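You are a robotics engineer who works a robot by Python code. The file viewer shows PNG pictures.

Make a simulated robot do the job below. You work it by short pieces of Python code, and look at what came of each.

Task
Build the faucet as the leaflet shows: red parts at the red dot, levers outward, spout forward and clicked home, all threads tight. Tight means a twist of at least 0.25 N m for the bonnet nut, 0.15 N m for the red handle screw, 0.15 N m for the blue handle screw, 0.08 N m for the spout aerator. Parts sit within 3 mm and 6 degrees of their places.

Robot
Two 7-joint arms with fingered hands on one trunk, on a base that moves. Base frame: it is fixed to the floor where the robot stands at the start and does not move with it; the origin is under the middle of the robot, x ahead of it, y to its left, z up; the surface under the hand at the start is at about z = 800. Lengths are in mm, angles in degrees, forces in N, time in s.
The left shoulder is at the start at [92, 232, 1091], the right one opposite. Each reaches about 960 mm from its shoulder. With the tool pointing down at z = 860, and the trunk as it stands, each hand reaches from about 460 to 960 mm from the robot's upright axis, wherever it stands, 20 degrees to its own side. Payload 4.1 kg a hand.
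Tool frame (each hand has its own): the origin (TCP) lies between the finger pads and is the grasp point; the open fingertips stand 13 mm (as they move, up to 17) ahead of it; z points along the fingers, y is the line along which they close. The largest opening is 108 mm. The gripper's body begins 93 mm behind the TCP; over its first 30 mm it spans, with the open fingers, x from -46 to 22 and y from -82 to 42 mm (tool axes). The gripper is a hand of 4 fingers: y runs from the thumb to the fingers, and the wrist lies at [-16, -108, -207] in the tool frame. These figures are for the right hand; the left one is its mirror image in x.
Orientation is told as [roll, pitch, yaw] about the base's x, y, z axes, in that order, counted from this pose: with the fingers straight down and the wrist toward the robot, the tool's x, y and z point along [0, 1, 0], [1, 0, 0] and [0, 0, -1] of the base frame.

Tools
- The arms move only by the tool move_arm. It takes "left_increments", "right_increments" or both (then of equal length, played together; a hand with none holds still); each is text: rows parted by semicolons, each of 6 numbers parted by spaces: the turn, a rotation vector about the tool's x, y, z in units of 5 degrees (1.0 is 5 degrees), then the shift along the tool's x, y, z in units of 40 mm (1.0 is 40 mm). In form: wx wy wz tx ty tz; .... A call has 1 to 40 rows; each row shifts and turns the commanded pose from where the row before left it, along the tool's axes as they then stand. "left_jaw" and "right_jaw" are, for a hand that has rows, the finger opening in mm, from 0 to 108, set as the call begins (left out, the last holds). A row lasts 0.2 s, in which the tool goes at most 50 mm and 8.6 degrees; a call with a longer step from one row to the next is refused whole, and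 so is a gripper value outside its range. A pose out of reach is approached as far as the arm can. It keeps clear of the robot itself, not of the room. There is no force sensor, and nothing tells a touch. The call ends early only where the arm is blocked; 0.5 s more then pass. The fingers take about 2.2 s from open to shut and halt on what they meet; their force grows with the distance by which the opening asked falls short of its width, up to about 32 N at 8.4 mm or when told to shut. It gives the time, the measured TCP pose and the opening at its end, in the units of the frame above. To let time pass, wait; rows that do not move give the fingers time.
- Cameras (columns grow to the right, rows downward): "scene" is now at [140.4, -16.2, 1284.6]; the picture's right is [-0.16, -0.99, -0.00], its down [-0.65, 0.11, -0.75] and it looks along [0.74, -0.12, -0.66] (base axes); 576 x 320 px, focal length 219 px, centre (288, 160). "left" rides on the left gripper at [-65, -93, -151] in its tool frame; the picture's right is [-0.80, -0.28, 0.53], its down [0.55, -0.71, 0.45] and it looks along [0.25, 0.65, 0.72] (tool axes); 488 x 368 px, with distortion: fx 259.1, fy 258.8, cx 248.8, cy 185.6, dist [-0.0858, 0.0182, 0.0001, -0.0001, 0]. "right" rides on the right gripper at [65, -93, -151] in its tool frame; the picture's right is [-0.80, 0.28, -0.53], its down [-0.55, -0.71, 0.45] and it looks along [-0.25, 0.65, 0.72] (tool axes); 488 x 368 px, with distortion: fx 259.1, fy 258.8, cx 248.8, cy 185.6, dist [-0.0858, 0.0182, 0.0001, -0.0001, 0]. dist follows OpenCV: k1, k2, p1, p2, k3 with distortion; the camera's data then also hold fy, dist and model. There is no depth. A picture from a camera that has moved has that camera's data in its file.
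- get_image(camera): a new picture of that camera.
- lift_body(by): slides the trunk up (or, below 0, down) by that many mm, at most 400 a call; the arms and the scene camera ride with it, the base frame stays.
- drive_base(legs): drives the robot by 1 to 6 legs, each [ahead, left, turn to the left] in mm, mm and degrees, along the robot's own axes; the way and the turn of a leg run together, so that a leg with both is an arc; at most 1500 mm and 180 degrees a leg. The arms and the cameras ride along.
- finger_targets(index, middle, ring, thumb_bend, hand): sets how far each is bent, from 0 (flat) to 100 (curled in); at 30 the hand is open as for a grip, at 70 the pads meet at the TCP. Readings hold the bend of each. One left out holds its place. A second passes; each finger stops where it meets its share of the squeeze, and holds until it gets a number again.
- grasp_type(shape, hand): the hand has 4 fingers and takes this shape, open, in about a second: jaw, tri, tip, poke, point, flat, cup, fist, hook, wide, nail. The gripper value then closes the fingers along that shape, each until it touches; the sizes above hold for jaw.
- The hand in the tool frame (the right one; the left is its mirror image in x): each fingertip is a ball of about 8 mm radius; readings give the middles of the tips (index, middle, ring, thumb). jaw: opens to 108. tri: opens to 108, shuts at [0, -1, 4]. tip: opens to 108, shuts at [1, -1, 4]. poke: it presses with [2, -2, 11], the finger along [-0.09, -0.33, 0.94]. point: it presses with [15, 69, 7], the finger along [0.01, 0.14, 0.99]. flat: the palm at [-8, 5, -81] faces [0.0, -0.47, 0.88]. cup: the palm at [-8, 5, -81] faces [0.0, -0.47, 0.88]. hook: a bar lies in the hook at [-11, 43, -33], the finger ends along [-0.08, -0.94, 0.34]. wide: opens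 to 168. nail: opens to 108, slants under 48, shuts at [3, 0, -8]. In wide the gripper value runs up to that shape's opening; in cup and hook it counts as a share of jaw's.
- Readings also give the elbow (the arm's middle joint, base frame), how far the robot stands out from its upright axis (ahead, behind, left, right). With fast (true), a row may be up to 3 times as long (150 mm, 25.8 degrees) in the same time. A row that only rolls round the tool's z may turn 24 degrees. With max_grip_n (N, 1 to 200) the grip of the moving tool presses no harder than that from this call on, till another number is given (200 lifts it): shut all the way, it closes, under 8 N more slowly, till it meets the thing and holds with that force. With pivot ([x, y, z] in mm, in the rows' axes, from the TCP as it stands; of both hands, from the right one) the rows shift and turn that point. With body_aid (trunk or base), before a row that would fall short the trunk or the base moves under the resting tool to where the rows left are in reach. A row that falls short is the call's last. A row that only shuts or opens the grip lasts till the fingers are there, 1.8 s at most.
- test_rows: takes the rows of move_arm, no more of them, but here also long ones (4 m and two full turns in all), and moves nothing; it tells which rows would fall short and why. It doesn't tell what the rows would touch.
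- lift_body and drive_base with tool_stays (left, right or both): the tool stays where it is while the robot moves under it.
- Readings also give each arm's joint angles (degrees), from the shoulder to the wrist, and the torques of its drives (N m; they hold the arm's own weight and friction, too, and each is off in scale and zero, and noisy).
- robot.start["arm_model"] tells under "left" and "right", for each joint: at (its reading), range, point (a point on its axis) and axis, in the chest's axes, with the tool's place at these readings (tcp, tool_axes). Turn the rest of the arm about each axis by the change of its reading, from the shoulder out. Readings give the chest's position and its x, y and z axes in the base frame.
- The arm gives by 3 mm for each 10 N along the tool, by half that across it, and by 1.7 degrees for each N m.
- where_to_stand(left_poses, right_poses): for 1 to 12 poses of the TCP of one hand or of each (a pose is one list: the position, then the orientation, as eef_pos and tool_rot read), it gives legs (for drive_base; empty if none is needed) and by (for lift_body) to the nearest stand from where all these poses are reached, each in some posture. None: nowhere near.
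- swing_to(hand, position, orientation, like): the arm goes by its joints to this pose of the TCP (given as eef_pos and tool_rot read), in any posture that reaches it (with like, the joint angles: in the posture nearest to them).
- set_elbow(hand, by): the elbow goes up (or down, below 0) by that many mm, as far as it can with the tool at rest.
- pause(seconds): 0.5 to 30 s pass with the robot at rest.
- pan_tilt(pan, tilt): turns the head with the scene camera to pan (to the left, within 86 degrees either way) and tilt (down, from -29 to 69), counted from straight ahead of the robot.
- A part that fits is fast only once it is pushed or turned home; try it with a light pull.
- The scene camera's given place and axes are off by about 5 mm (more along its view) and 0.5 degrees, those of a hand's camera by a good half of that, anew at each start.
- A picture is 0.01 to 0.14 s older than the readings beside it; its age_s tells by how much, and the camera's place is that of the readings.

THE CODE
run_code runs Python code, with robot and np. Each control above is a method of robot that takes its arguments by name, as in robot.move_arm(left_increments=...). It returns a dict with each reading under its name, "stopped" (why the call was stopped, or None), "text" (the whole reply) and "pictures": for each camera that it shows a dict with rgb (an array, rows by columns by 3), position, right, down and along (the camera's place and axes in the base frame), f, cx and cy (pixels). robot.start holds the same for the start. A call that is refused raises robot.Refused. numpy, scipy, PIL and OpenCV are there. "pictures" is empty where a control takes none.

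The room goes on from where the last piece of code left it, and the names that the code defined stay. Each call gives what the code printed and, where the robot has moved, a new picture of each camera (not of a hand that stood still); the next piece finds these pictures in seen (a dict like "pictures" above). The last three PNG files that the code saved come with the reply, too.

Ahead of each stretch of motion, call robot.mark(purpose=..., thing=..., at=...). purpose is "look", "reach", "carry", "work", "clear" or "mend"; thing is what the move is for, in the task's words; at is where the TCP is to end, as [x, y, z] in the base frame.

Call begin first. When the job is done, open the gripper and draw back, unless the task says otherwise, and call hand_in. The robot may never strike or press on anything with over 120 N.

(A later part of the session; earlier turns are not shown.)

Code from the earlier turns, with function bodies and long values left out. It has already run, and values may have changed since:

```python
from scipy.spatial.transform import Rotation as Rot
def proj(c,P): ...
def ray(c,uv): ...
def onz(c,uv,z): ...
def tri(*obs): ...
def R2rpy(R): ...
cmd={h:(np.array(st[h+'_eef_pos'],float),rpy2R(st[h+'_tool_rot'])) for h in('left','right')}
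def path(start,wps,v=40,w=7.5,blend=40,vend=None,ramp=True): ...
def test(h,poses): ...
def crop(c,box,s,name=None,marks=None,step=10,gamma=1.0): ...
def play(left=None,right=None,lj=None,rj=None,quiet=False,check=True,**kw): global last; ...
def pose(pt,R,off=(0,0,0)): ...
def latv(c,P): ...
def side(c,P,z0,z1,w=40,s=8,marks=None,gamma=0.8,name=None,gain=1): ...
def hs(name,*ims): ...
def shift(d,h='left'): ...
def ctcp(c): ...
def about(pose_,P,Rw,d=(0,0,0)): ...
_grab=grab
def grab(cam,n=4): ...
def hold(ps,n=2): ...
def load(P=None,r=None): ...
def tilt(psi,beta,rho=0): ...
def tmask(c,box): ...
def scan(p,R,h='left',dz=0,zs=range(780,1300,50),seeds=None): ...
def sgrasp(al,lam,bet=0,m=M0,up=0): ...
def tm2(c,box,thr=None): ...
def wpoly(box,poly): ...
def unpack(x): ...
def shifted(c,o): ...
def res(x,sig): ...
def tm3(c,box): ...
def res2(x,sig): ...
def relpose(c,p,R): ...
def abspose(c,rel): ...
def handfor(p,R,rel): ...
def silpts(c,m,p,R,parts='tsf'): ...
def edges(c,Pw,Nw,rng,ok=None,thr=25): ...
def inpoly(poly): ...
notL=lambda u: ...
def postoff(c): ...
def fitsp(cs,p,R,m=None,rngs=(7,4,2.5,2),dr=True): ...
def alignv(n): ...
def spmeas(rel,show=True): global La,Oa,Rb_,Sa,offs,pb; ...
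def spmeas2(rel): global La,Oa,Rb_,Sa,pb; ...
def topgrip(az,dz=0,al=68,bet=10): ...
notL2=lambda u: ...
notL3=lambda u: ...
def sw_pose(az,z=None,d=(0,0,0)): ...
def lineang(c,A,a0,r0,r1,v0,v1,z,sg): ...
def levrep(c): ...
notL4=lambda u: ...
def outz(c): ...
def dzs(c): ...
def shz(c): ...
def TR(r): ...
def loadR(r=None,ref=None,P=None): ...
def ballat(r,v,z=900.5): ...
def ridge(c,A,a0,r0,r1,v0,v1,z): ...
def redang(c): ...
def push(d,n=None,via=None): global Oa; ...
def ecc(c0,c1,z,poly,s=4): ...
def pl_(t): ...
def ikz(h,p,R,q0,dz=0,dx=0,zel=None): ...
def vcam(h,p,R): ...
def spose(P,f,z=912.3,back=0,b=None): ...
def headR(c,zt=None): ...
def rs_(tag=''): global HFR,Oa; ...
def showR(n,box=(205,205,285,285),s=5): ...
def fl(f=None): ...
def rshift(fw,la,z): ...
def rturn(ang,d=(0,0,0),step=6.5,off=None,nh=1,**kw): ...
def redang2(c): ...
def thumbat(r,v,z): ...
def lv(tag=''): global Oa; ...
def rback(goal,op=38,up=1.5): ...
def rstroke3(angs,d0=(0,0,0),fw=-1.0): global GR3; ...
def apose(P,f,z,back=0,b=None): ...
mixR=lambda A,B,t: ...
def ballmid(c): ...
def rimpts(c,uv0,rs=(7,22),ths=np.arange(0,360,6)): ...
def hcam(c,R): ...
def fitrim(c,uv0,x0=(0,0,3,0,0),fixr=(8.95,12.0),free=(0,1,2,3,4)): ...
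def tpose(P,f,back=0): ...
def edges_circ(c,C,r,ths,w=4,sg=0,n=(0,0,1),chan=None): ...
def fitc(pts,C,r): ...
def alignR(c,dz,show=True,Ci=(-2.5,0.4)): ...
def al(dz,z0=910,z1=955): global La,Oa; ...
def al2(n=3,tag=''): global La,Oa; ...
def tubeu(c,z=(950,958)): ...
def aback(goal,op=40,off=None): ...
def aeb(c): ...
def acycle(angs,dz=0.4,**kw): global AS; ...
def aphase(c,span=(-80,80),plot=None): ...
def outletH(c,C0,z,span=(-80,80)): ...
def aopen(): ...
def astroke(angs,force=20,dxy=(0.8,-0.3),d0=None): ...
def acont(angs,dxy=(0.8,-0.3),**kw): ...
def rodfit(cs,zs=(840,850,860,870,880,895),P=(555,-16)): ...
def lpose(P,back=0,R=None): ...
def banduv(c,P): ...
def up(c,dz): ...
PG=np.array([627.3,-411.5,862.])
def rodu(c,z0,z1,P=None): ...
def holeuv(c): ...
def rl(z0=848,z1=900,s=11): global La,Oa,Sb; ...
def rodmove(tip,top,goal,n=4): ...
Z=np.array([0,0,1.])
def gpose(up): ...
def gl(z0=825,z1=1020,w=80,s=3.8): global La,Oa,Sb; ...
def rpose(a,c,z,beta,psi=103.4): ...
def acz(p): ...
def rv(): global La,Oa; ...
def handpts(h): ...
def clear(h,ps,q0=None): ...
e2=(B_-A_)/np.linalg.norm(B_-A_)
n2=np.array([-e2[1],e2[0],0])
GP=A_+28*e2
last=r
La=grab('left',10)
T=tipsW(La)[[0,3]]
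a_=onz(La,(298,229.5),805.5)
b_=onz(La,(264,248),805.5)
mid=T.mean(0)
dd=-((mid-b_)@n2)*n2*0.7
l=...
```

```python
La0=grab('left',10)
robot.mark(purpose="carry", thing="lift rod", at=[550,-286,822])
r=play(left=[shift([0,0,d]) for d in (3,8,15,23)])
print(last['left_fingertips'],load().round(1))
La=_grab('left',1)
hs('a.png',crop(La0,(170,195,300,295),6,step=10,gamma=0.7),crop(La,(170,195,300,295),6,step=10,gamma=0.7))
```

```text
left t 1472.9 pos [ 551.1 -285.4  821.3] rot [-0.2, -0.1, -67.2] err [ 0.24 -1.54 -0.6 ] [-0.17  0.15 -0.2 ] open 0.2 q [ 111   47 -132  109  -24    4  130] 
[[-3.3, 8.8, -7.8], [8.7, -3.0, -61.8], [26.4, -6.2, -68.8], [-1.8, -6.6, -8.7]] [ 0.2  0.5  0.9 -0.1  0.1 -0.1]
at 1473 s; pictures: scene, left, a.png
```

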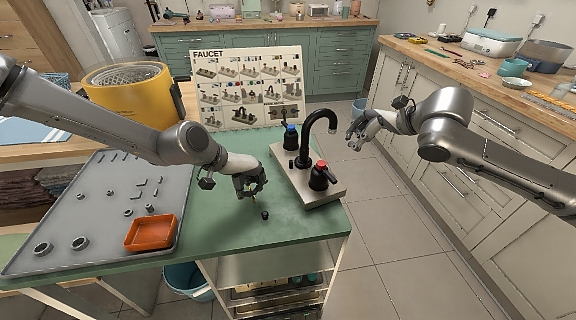

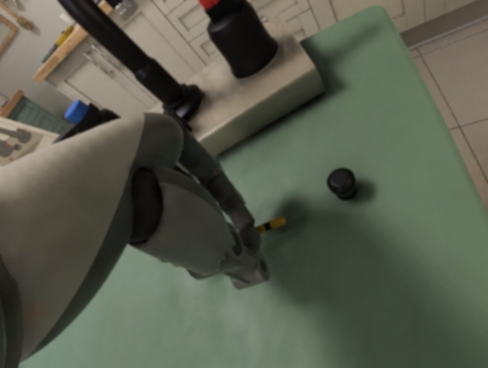

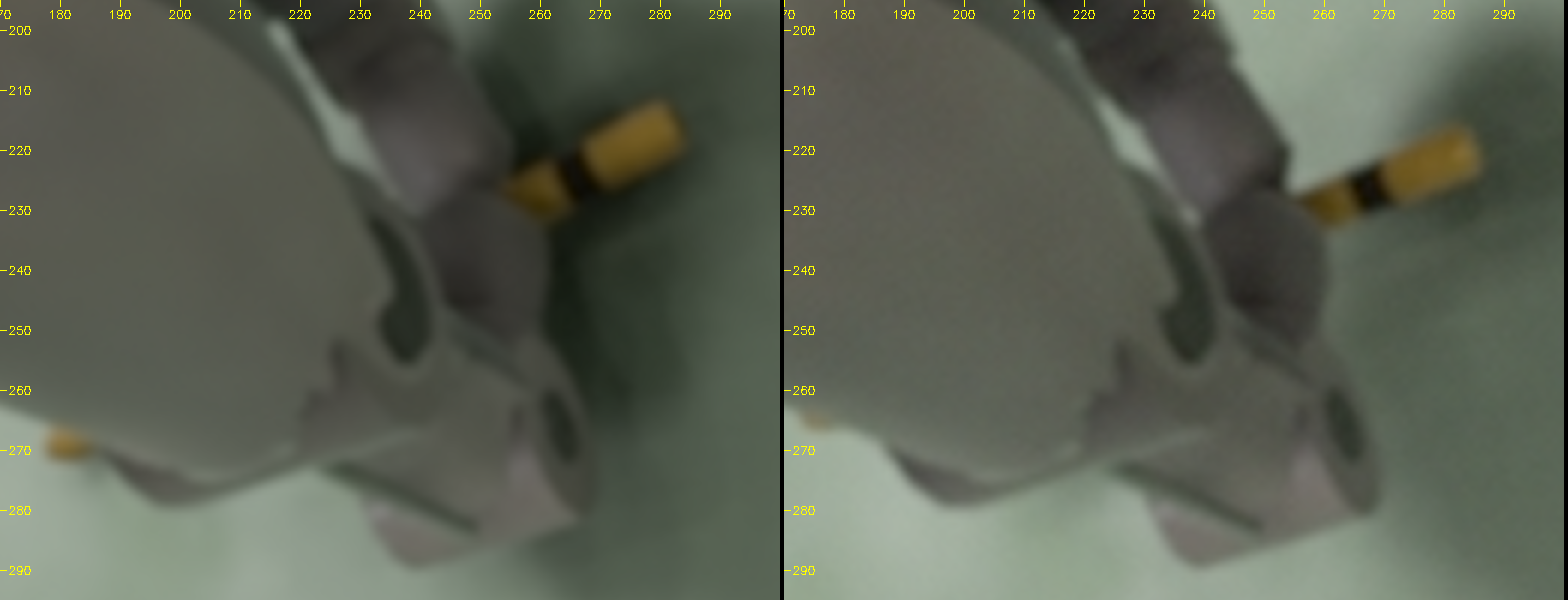

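```python
La=grab('left',6);Oa=grab('right',6);Sb=grab('scene',6)
def toolray(c,uv):
    p,R_=ctcp(c);return R_.T@(np.array(c['position'])-p),R_.T@ray(c,uv)
for c,uvs in((La0,[(283,215),(266,224.5),(178,270.5)]),):
    for uv in uvs:
        C,d=toolray(c,uv);print([(C+d*(z-C[2])/d[2]).round(1) for z in(-2,-3.5)])
from scipy.optimize import least_squares
rays=[toolray(La,uv) for uv in[(285.3,220),(267.5,226.5),(173,265.5)]]
def f(x):
    top=rays[0][0]+x[0]*rays[0][1];tip=rays[2][0]+x[1]*rays[2][1];u=(tip-top)/np.linalg.norm(tip-top);pp=top+u*((-2.5-top[0])/u[0])
    return [np.linalg.norm(tip-top)-LROD,(pp[2]+2.3)*1]
C,d=toolray(La0,(283,215));t0=C+d*(-2.5-C[2])/d[2];C,d=toolray(La0,(178,270.5));t1=C+d*(-2.5-C[2])/d[2];LROD=np.linalg.norm(t1-t0);print(LROD)
o=least_squares(f,[180,200]);TOPt=rays[0][0]+o.x[0]*rays[0][1];TIPt=rays[2][0]+o.x[1]*rays[2][1];print(TOPt.round(1),TIPt.round(1))
p,R_=ctcp(La);W=p+np.array([TOPt,TIPt])@R_.T
uv=proj(Sb,p);
hs('a.png',crop(La,(170,195,300,295),5,step=10,gamma=0.7),crop(Oa,(0,230,60,345),5,step=10,gamma=0.7,marks=[W]),crop(Sb,(int(uv[0])-25,int(uv[1])-30,int(uv[0])+25,int(uv[1])+20),10,step=10,gamma=0.7,marks=[W]))
```

```text
[array([-28.6,   0.9,  -2. ]), array([-29. ,  -0. ,  -3.5])]
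[array([-14.9,   1.8,  -2. ]), array([-15.4,   0.8,  -3.5])]
[array([68.4,  8.8, -2. ]), array([67.1,  7.8, -3.5])]
97.04331924601775
[-28.2  -2.3  -0.3] [67.6 11.4 -7.8]
at 1473 s; pictures: a.png
```

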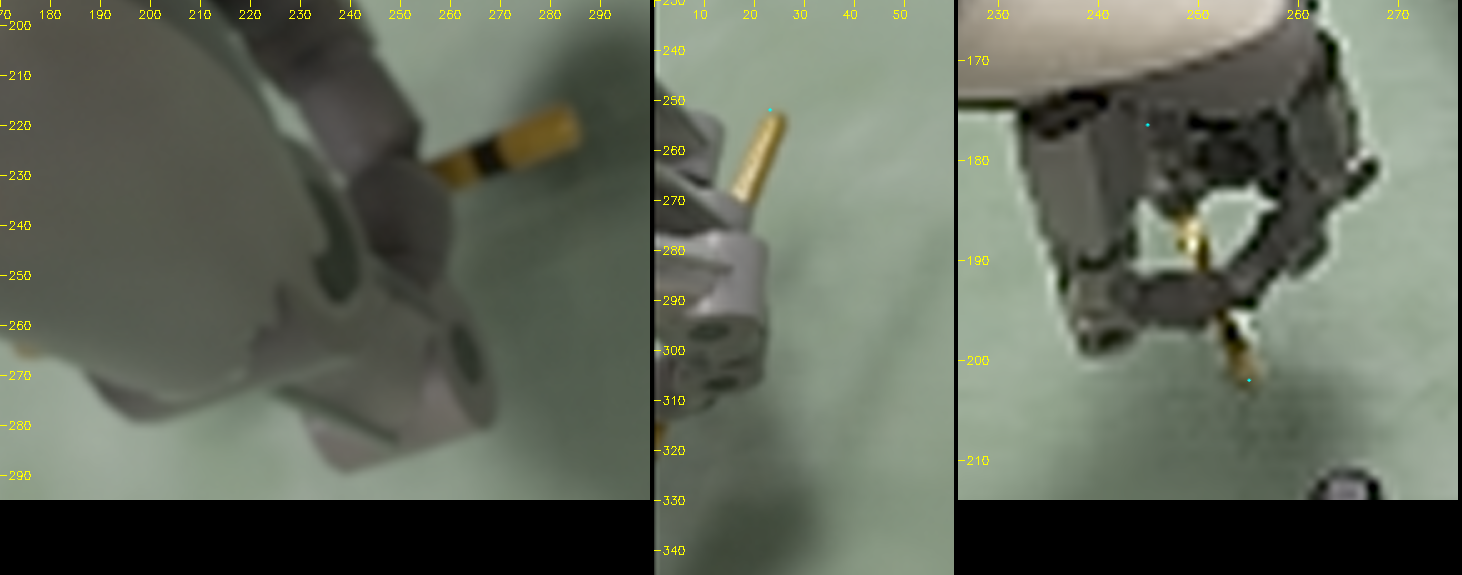

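```python
La=grab('left',12);Oa=grab('right',16);Sb=grab('scene',16)
hs('a.png',side(Oa,PG,830,890,22,10,None,0.6),side(Sb,PG,830,890,22,10,None,0.6),side(La,PG,830,890,22,10,None,0.6))
print(latv(Oa,PG),latv(Sb,PG),latv(La,PG))
print(holeuv(Oa),holeuv(Sb),holeuv(La))
TIPt=np.array([66.3,10.7,-7.2]);ut=(TIPt-TOPt)/np.linalg.norm(TIPt-TOPt)
Rb=tilt(-25,90);RI=alignv(-(Rb@ut))@Rb;print(R2rpy(RI),RI@ut)
PI0=pose(PG+[0,0,11],RI,TIPt);print(PI0[0].round(1))
wl=[(np.array([556.,-295,860]),mixR(cmd['left'][1],RI,0.15)),(np.array([600.,-360,935]),mixR(cmd['left'][1],RI,0.8)),PI0]
PLs=path(cmd['left'],wl,v=25,w=7,blend=40)
print(len(PLs),clear('left',PLs));print([(p+R_@TIPt).round().tolist() for p,R_ in PLs]);_=test('left',PLs)
print(ikz('left',*PI0,last['left_joint angles']),ikz('left',PI0[0]-[0,0,38],PI0[1],last['left_joint angles']))
```

```text
(array([ 0.82, -0.58,  0.  ]), array([0.58, 0.82, 0.  ])) (array([-0.19, -0.98,  0.  ]), array([ 0.98, -0.19,  0.  ])) (array([-0.74, -0.68,  0.  ]), array([ 0.68, -0.74,  0.  ]))
(np.float64(0.3545436957756128), np.float64(860.6428630773349)) (np.float64(-1.5651027562744275), np.float64(861.103375310976)) (np.float64(5.127585596119648), np.float64(859.8980046638287))
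[-94.19   7.81 -25.29] [-0.  0. -1.]
[ 624.9 -413.   940.5]
17 [(88, 5), (87, 5), (86, 4), (84, 4), (82, 4), (80, 2), (78, 2), (76, 2), (76, 2), (76, 2), (75, 2), (69, 2), (60, 2), (47, 2), (33, 2), (24, 2), (20, 2)]
[[617.0, -268.0, 832.0], [618.0, -270.0, 839.0], [619.0, -272.0, 848.0], [621.0, -276.0, 852.0], [623.0, -281.0, 853.0], [624.0, -287.0, 854.0], [625.0, -294.0, 855.0], [625.0, -301.0, 856.0], [625.0, -309.0, 858.0], [624.0, -317.0, 861.0], [623.0, -326.0, 864.0], [622.0, -336.0, 867.0], [622.0, -350.0, 870.0], [623.0, -368.0, 871.0], [625.0, -389.0, 872.0], [626.0, -404.0, 873.0], [627.0, -412.0, 873.0]]
every row is in reach
left fingertips at the last pose, as now bent (base frame): [[635.0, -412.0, 942.0], [646.0, -357.0, 927.0], [643.0, -350.0, 909.0], [622.0, -403.0, 943.0]]
(array([ 62.12,  40.34, -76.53,  95.11,  26.98,  14.9 , 141.71]), array([416.,  97., 959.]), np.float64(0.0), 30) (array([ 59.36,  38.34, -77.41,  91.94,  26.47,  17.29, 139.07]), array([410.,  90., 938.]), np.float64(0.0), 33)
at 1473 s; pictures: scene, a.png
```

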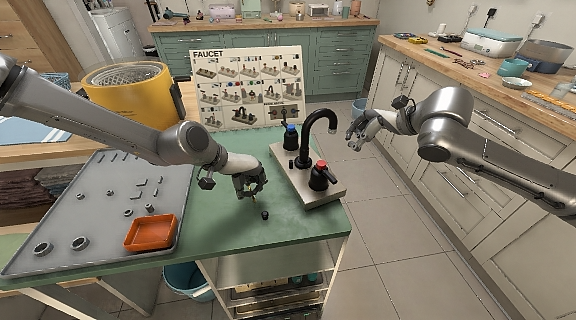

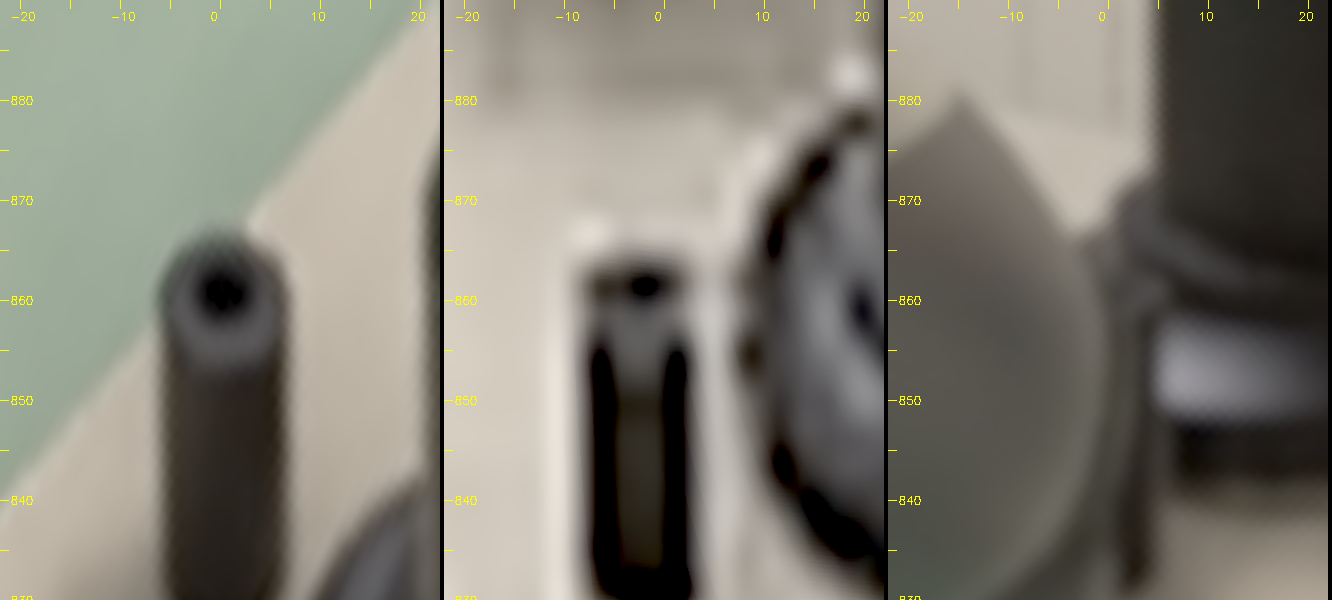

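```python
robot.mark(purpose="carry", thing="lift rod", at=list(PI0[0].round()))
r=play(left=PLs)
print(last['left_fingertips'],load().round(1))
Oa=_grab('right',2);Sb=_grab('scene',2);La=_grab('left',1)
hs('a.png',side(Oa,PG,845,975,25,6,None,0.6),side(Sb,PG,845,975,25,6,None,0.6),side(La,PG,845,975,25,6,None,0.6))
```

```text
left t 1476.7 pos [ 625.1 -414.   939.2] rot [-94.3, 7.8, -25.6] err [ 0.2  -1.05 -1.28] [-0.1   0.04 -0.3 ] open 0.2 q [ 62  40 -76  96  28  15 141] 
[[-2.6, 8.0, -7.2], [8.7, -3.0, -61.8], [26.4, -6.2, -68.8], [-3.1, -5.7, -8.7]] [ 0.5 -1.2  0.4 -0.3 -0.   0.1]
at 1477 s; pictures: scene, left, a.png
```

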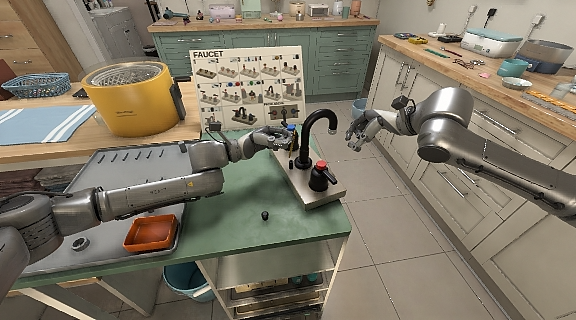

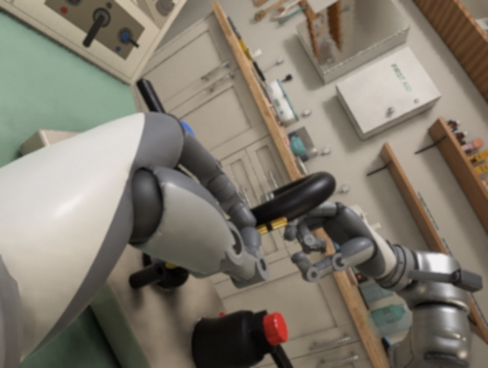

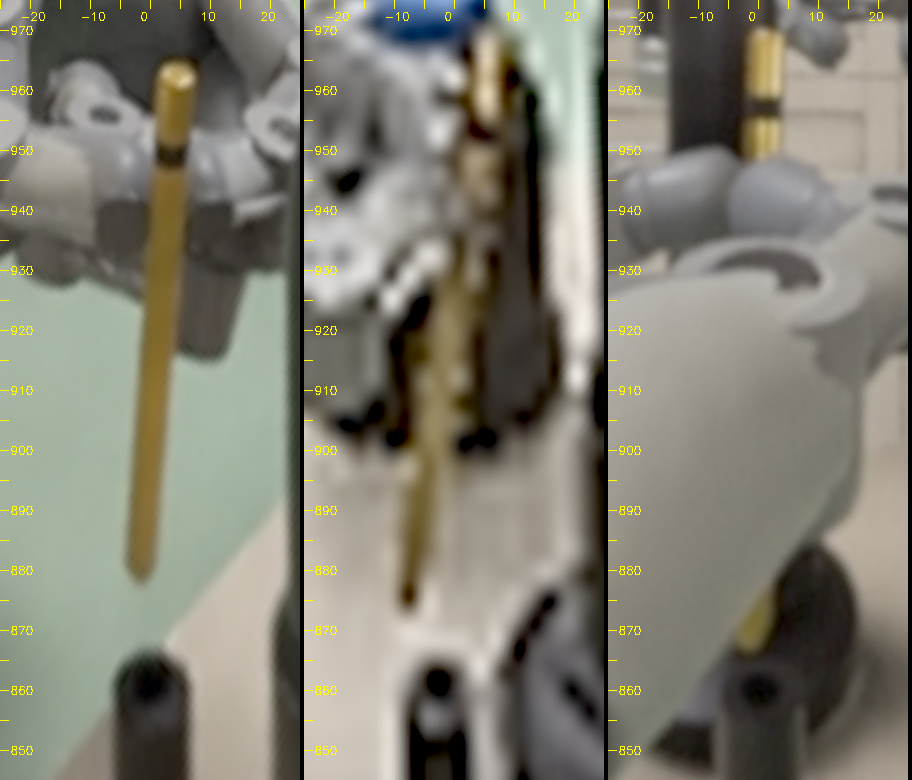

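```python
def sp(c,u,z):
    e,d=latv(c,PG);return proj(c,np.array([PG[0],PG[1],z])+u*e)
def tri3(picks,holes,cams):
    return tri(*[(c,sp(c,p[0]-h[0],p[1]-h[1]+862)) for c,p,h in zip(cams,picks,holes)])
H=[(0.0,861),(-2.8,861),(0.3,860)]
tip,e1=tri3([(-1.6,879),(-7.7,875),(-1.3,867.5)],H,[Oa,Sb,La]);top,e2_=tri3([(4.4,963),(5.8,969),(1.3,970)],H,[Oa,Sb,La])
print((tip-PG).round(1),e1,(top-PG).round(1),e2_,np.linalg.norm(top-tip))
robot.mark(purpose="carry", thing="lift rod", at=[627,-405,932])
if max(e1)<2.5 and abs(tip[2]-872)<6:
    r=play(left=hold(rodmove(tip-PG,top-PG,[0,0,4],4),1))
    print(last['left_fingertips'],load().round(1))
    Oa=_grab('right',2);Sb=_grab('scene',2);La=_grab('left',1)
    hs('a.png',side(Oa,PG,845,975,25,6,None,0.6),side(Sb,PG,845,975,25,6,None,0.6),side(La,PG,845,975,25,6,None,0.6))
    hs('b.png',side(Oa,PG,850,890,14,16,None,0.6),side(Sb,PG,850,890,14,16,None,0.6),side(La,PG,850,890,14,16,None,0.6))
```

```text
[ 1.6  5.3 12.7] [0.29, 0.29, 1.38] [ -0.8  -9.  107.4] [1.3, 0.13, 1.36] 95.83064887359248
left t 1477.9 pos [ 623.5 -410.3  937.1] rot [-102.4, 5.0, -26.4] err [-1.42 -1.76  4.79] [-0.03 -0.4  -0.17] open 0.2 q [ 56  37 -72  93  29  21 138] 
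[[-2.6, 8.0, -7.2], [8.7, -3.0, -61.8], [26.4, -6.2, -68.8], [-3.1, -5.7, -8.7]] [-12.3   7.6 -20.8  -2.6   0.6   0.2]
at 1478 s; pictures: scene, left, a.png, b.png
```

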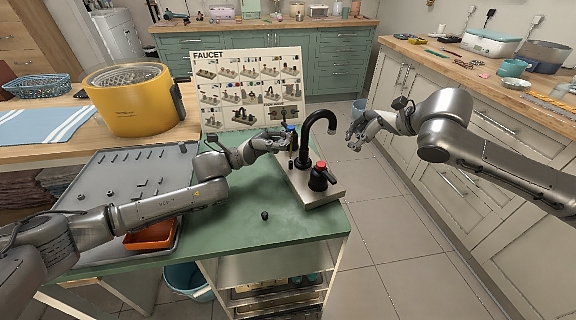

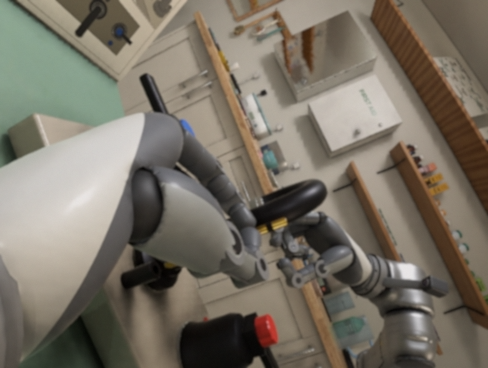

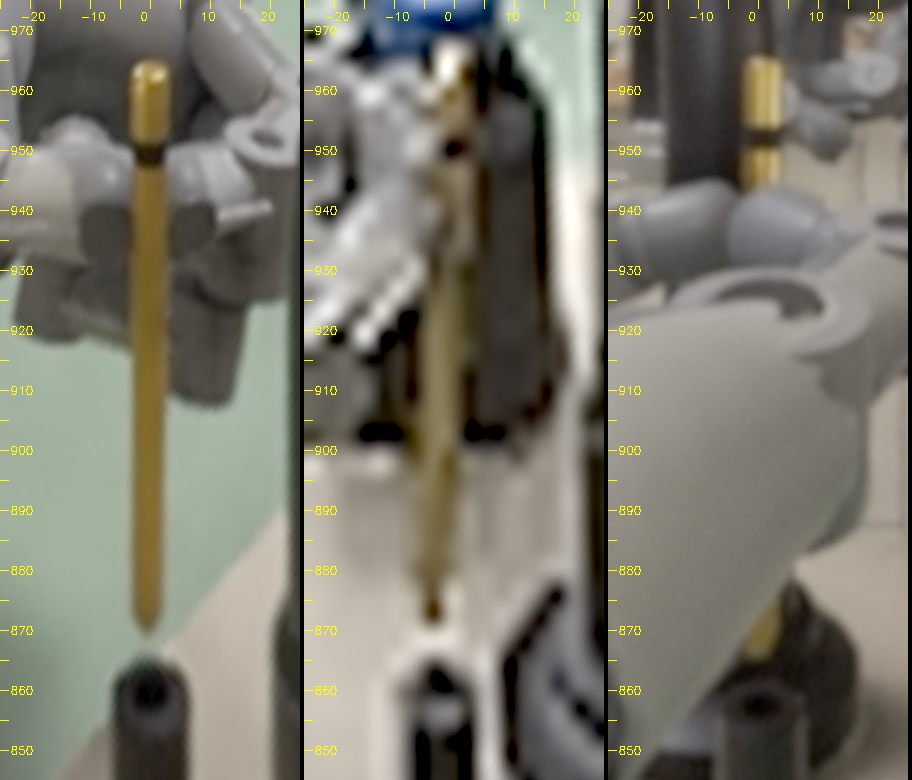

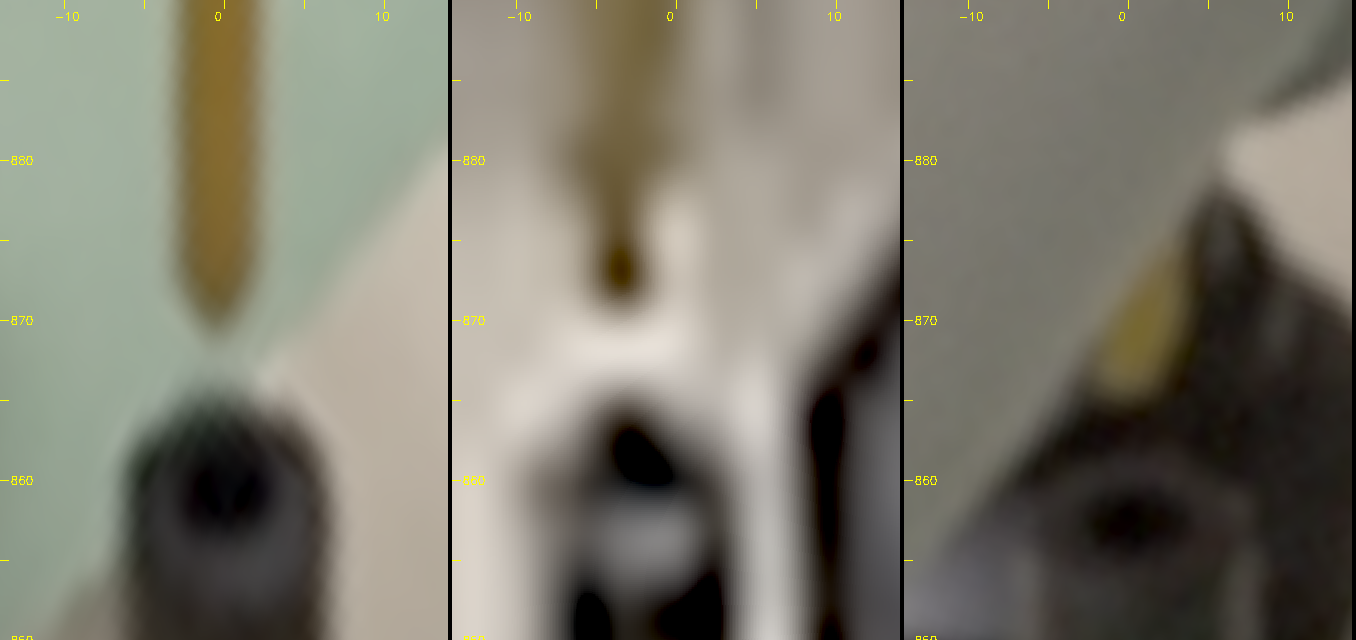

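```python
print(last['left_elbow'])
Sprev=Sb
robot.mark(purpose="mend", thing="lift rod", at=[624,-409,933])
r=robot.set_elbow(hand='left',by=110);last=r
print(r['stopped'],r['left_elbow'],r['left_eef_pos'],r['left_tool_rot'],r['left_joint angles'],load().round(1),cmd['left'][0].round(1),last['left_fingertips'])
Oa=grab('right',6);Sb=grab('scene',8);La=grab('left',4)
hs('a.png',side(Oa,PG,845,975,25,6,None,0.6),side(Sb,PG,845,975,25,6,None,0.6),side(La,PG,845,975,25,6,None,0.6))
hs('b.png',side(Oa,PG,850,890,14,16,None,0.6),side(Sb,PG,850,890,14,16,None,0.6),side(La,PG,850,890,14,16,None,0.6))
```

```text
[400.1, 88.2, 918.8]
None [439.8, 83.9, 1028.0] [624.0, -410.7, 931.2] [-102.7, 5.6, -26.6] [74.6, 41.5, -95.3, 98.8, 73.2, 32.8, 106.8] [ 0.4  1.2  1.   0.   0.1 -0.3] [ 624.9 -408.5  932.3] [[-2.6, 8.0, -7.2], [8.7, -3.0, -61.8], [26.4, -6.2, -68.8], [-3.1, -5.7, -8.7]]
at 1479 s; pictures: scene, left, a.png, b.png
```

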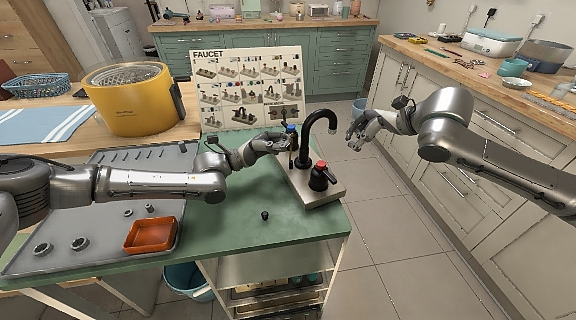

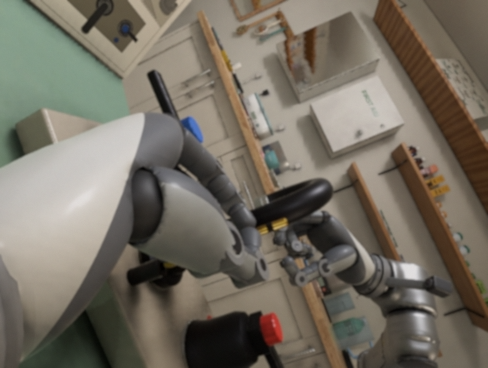

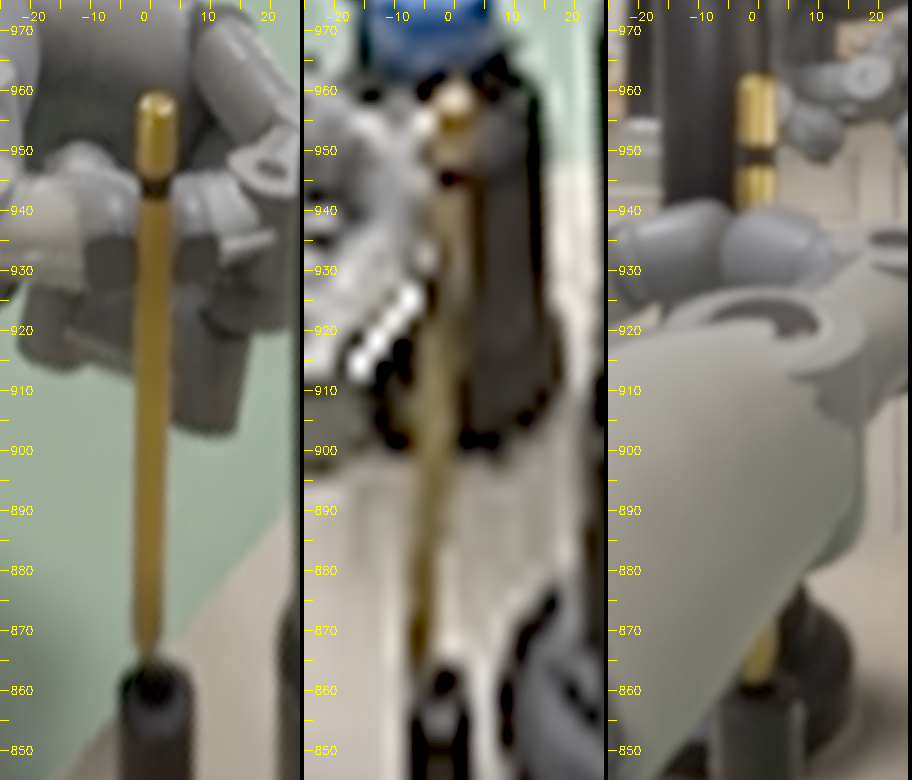

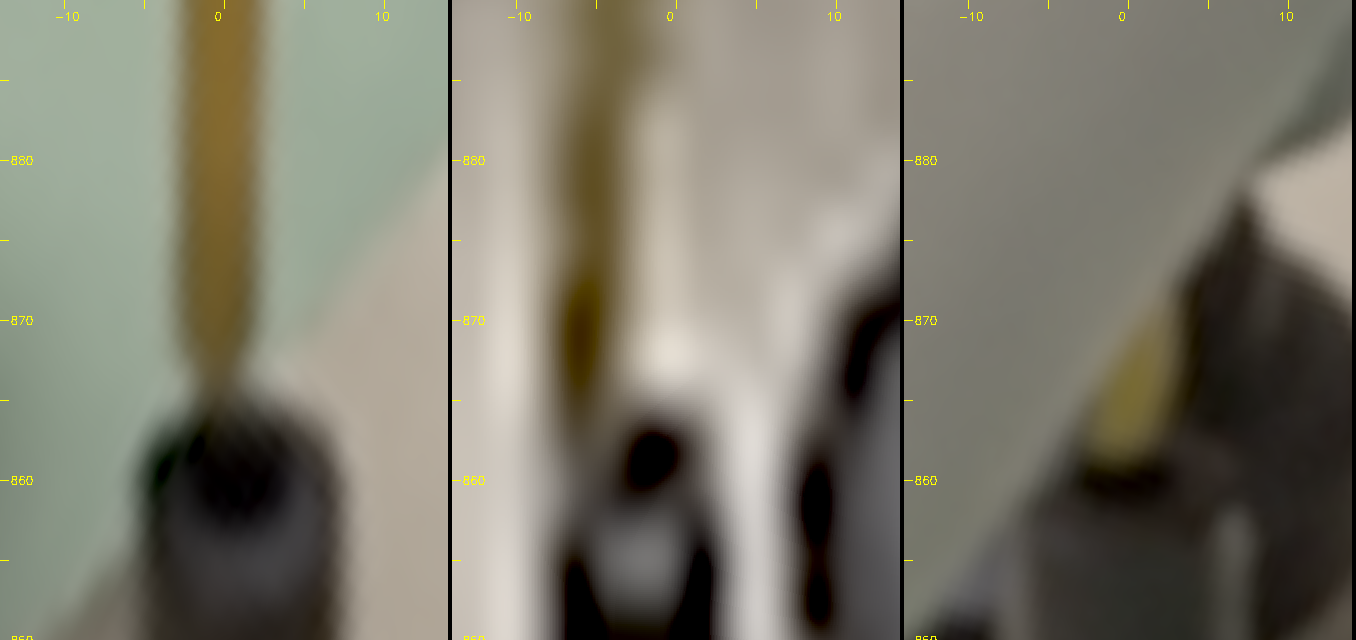

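```python
robot.mark(purpose="carry", thing="lift rod", at=[623,-414,931])
W=PG+np.array([0.6,3.4,2.5])
r=play(left=hold(rodmove([0.6,3.4,2.5],[0.0,1.6,97],[0,0,2.5],3),1))
print(last['left_fingertips'],load().round(1),last['left_elbow'])
def rl2():
    global Oa,Sb,La
    Oa=grab('right',6);Sb=grab('scene',8);La=grab('left',4)
    hs('a.png',side(Oa,PG,845,975,25,6,None,0.6),side(Sb,PG,845,975,25,6,None,0.6),side(La,PG,845,975,25,6,None,0.6))
    hs('b.png',side(Oa,PG,850,890,14,16,None,0.6),side(Sb,PG,850,890,14,16,None,0.6),side(La,PG,850,890,14,16,None,0.6))
rl2()
```

```text
left t 1480.1 pos [ 623.6 -411.8  934.3] rot [-103.4, 5.4, -26.7] err [-1.15 -1.13  1.93] [ 0.34  0.03 -0.37] open 0.2 q [ 74  41 -95  99  73  33 107] 
[[-2.6, 8.0, -7.2], [8.7, -3.0, -61.8], [26.4, -6.2, -68.8], [-3.1, -5.7, -8.7]] [-0.7  0.2  1.1  0.   0.1  0.3] [441.9, 79.3, 1024.3]
at 1480 s; pictures: scene, a.png, b.png
```

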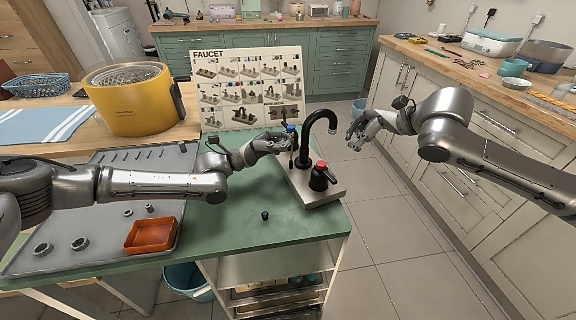

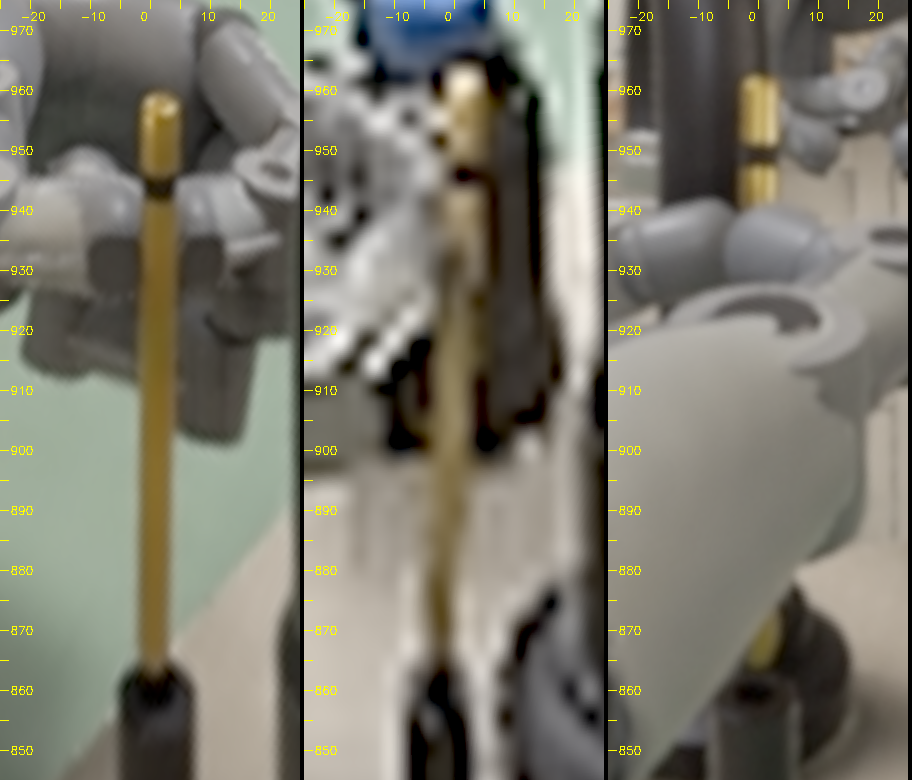

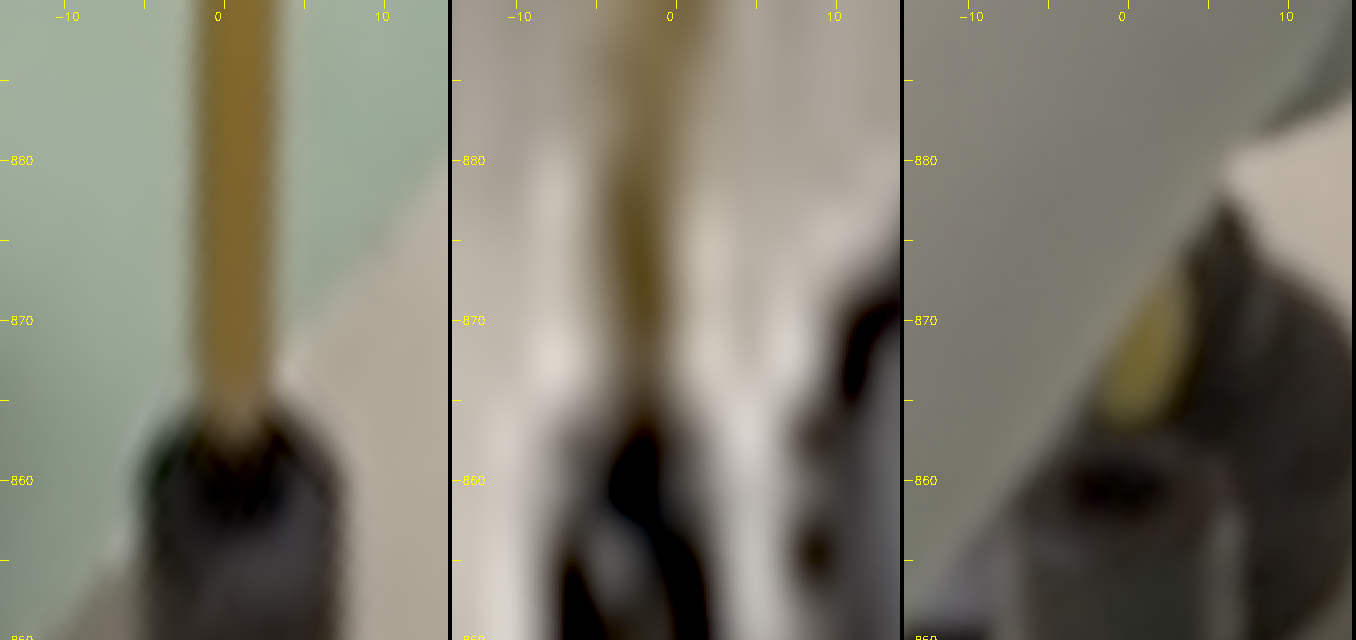

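```python
robot.mark(purpose="work", thing="lift rod", at=[625,-410,920])
r=play(left=[shift(d) for d in ([0.4,0,-2],[0.6,0.1,-5],[0.8,0.3,-8.5],[1.0,0.6,-12],[1.0,0.6,-12])])
print(last['left_fingertips'],load().round(1),last['left_elbow'])
rl2()
```

```text
left t 1481.5 pos [ 627.  -412.2  920.3] rot [-103.4, 5.4, -26.7] err [ 1.25 -2.13 -0.07] [ 0.34  0.03 -0.37] open 0.2 q [ 73  40 -96  97  72  34 108] 
[[-2.1, 8.3, -8.7], [8.7, -3.0, -61.8], [26.4, -6.2, -68.8], [-1.6, -6.7, -8.7]] [-1.2  0.5  0.5 -0.2  0.1  0.3] [438.1, 76.8, 1016.3]
at 1482 s; pictures: scene, left, a.png, b.png
```

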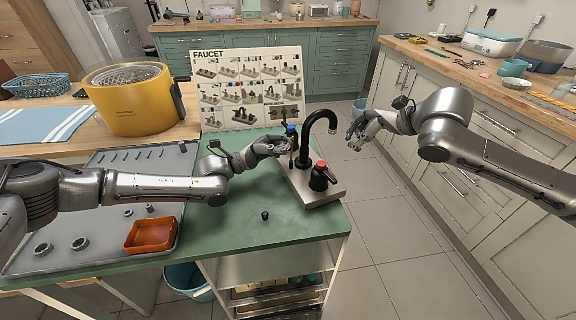

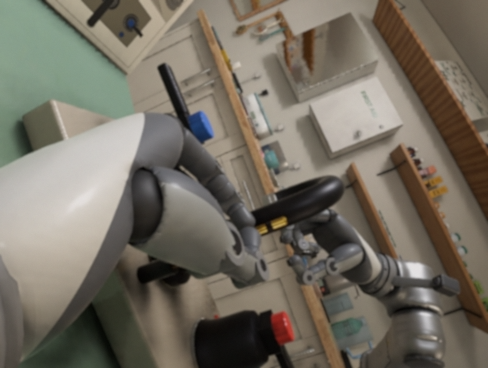

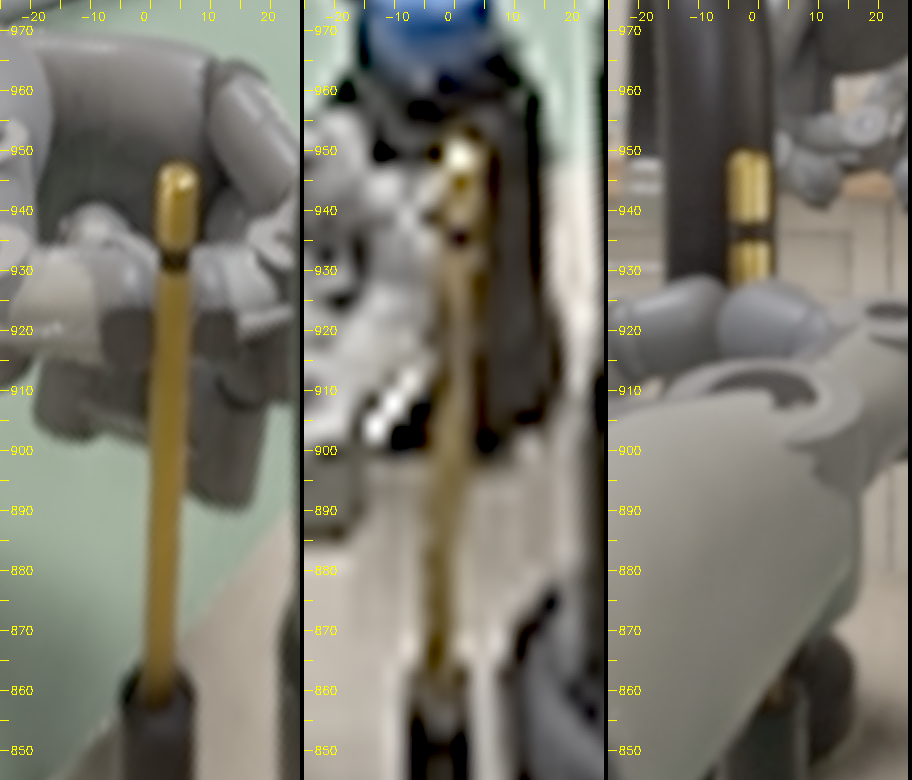

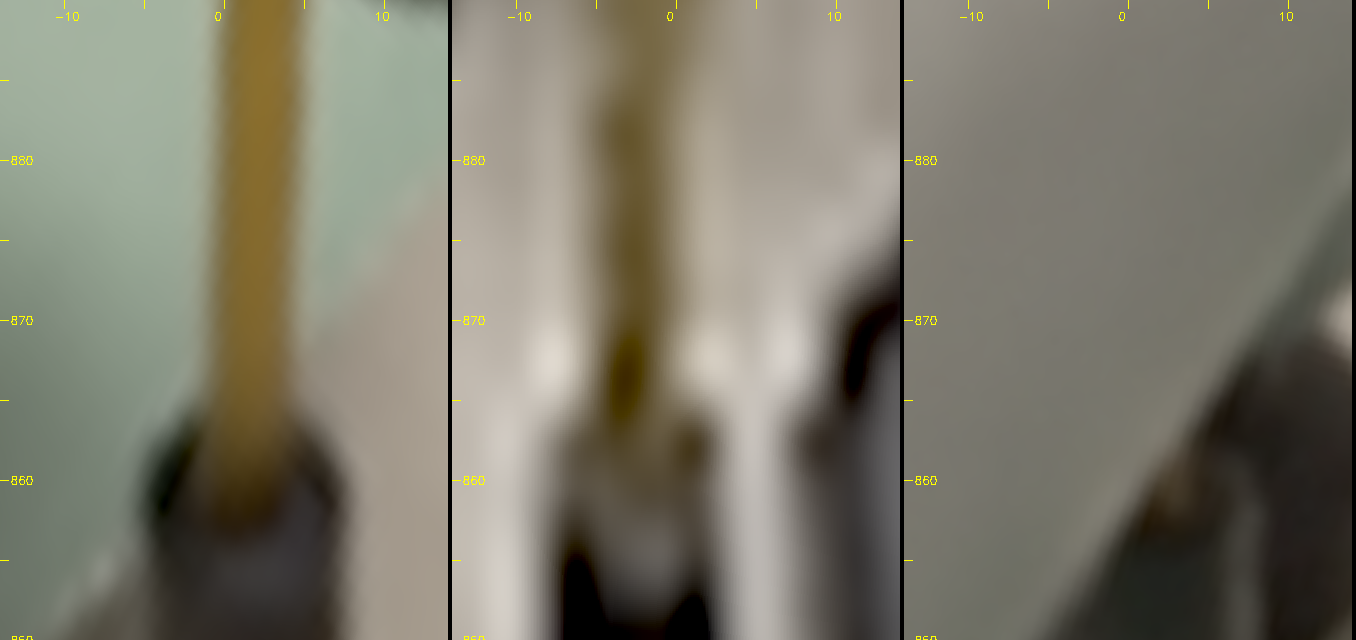

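```python
robot.mark(purpose="work", thing="lift rod", at=[626,-409,909])
r=play(left=[shift(d) for d in ([-0.5,1.2,-2],[-0.9,2.2,-5],[-1,2.6,-8],[-1,2.8,-11],[-1,2.8,-11])])
print(last['left_fingertips'],load().round(1),last['left_elbow'])
Oa=grab('right',6);Sb=grab('scene',8);La=grab('left',4)
hs('a.png',side(Oa,PG,845,975,25,6,None,0.6),side(Sb,PG,845,975,25,6,None,0.6),side(La,PG,845,975,25,6,None,0.6))
```

```text
left t 1482.7 pos [ 624.5 -408.9  909.4] rot [-103.4, 5.4, -26.7] err [-0.25 -1.63  0.03] [ 0.34  0.03 -0.37] open 0.2 q [ 72  40 -96  96  71  35 108] 
[[-2.1, 8.3, -8.7], [8.7, -3.0, -61.8], [26.4, -6.2, -68.8], [-1.6, -6.7, -8.7]] [-0.9  0.2  1.2 -0.   0.1  0.5] [438.8, 75.1, 1011.4]
at 1483 s; pictures: scene, left, a.png
```

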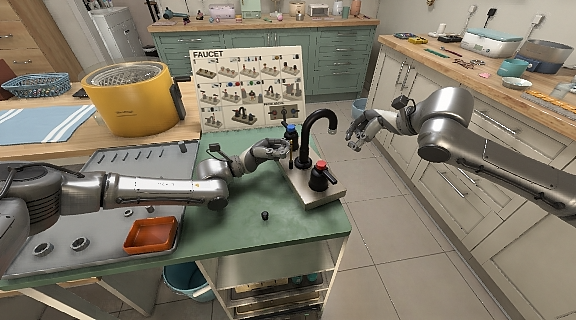

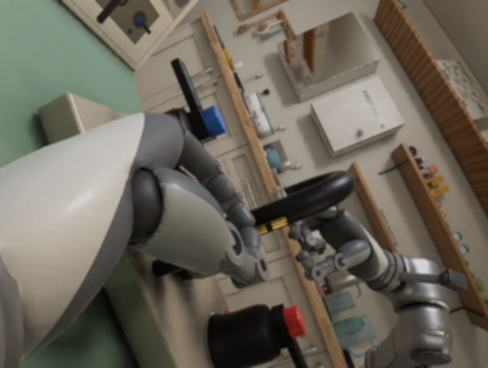

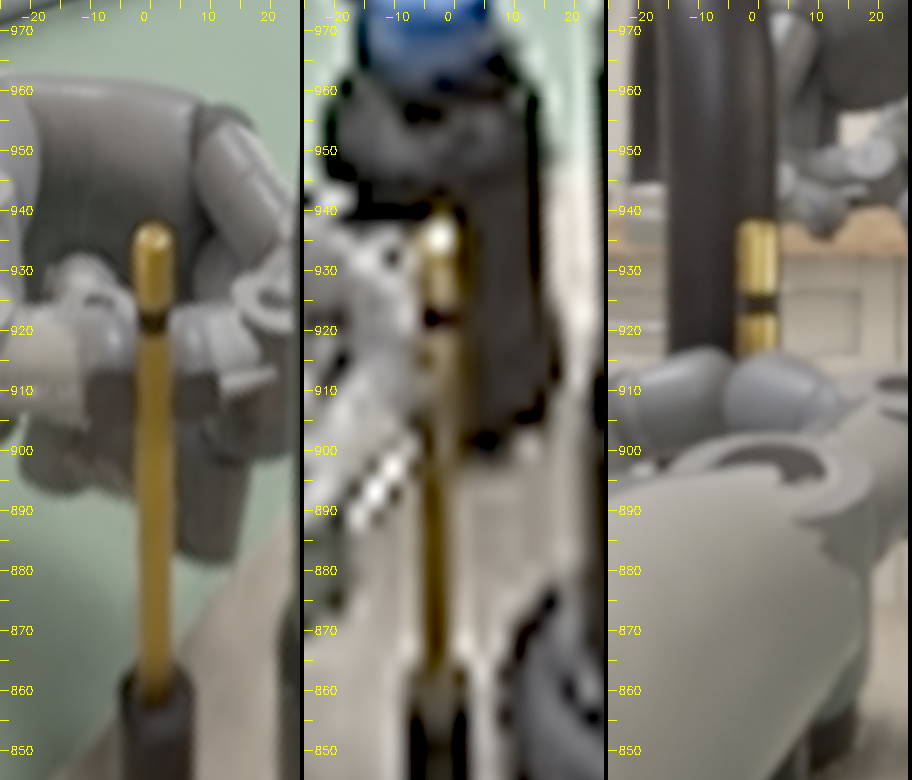

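```python
robot.mark(purpose="work", thing="lift rod", at=[625,-409,901])
p,R_=cmd['left'];Pp=p+R_@[-2.3,1,-1.5];ax=np.cross(R_[:,2],Z);ax/=np.linalg.norm(ax)
def pit(a,dz): return about(cmd['left'],Pp,Rot.from_rotvec(-ax*np.radians(a)).as_matrix(),[0,0,dz])
q_=pit(2,-8);print((q_[0]+q_[1]@[16,-108,-207]).round(),(p+R_@[16,-108,-207]).round())
r=play(left=[pit(0.7,-2.5),pit(1.4,-5.5),pit(2,-8),pit(2,-8)])
print(last['left_fingertips'],load().round(1),last['left_elbow'])
Oa=grab('right',6);Sb=grab('scene',8);La=grab('left',4)
hs('a.png',side(Oa,PG,845,975,25,6,None,0.6),side(Sb,PG,845,975,25,6,None,0.6),side(La,PG,845,975,25,6,None,0.6))
```

```text
[ 611. -178.  854.] [ 611. -180.  855.]
left t 1483.9 pos [ 625.4 -409.7  902.4] rot [-101.9, 5.3, -26.5] err [ 0.63 -2.49  1.09] [-0.17  0.13 -0.31] open 0.2 q [ 73  40 -97  96  70  34 107] 
[[-2.1, 8.3, -8.7], [8.7, -3.0, -61.8], [26.4, -6.2, -68.8], [-1.6, -6.7, -8.7]] [ 0.4 -0.4  0.9 -0.1  0.  -0.2] [436.7, 75.2, 1010.2]
at 1484 s; pictures: scene, left, a.png
```

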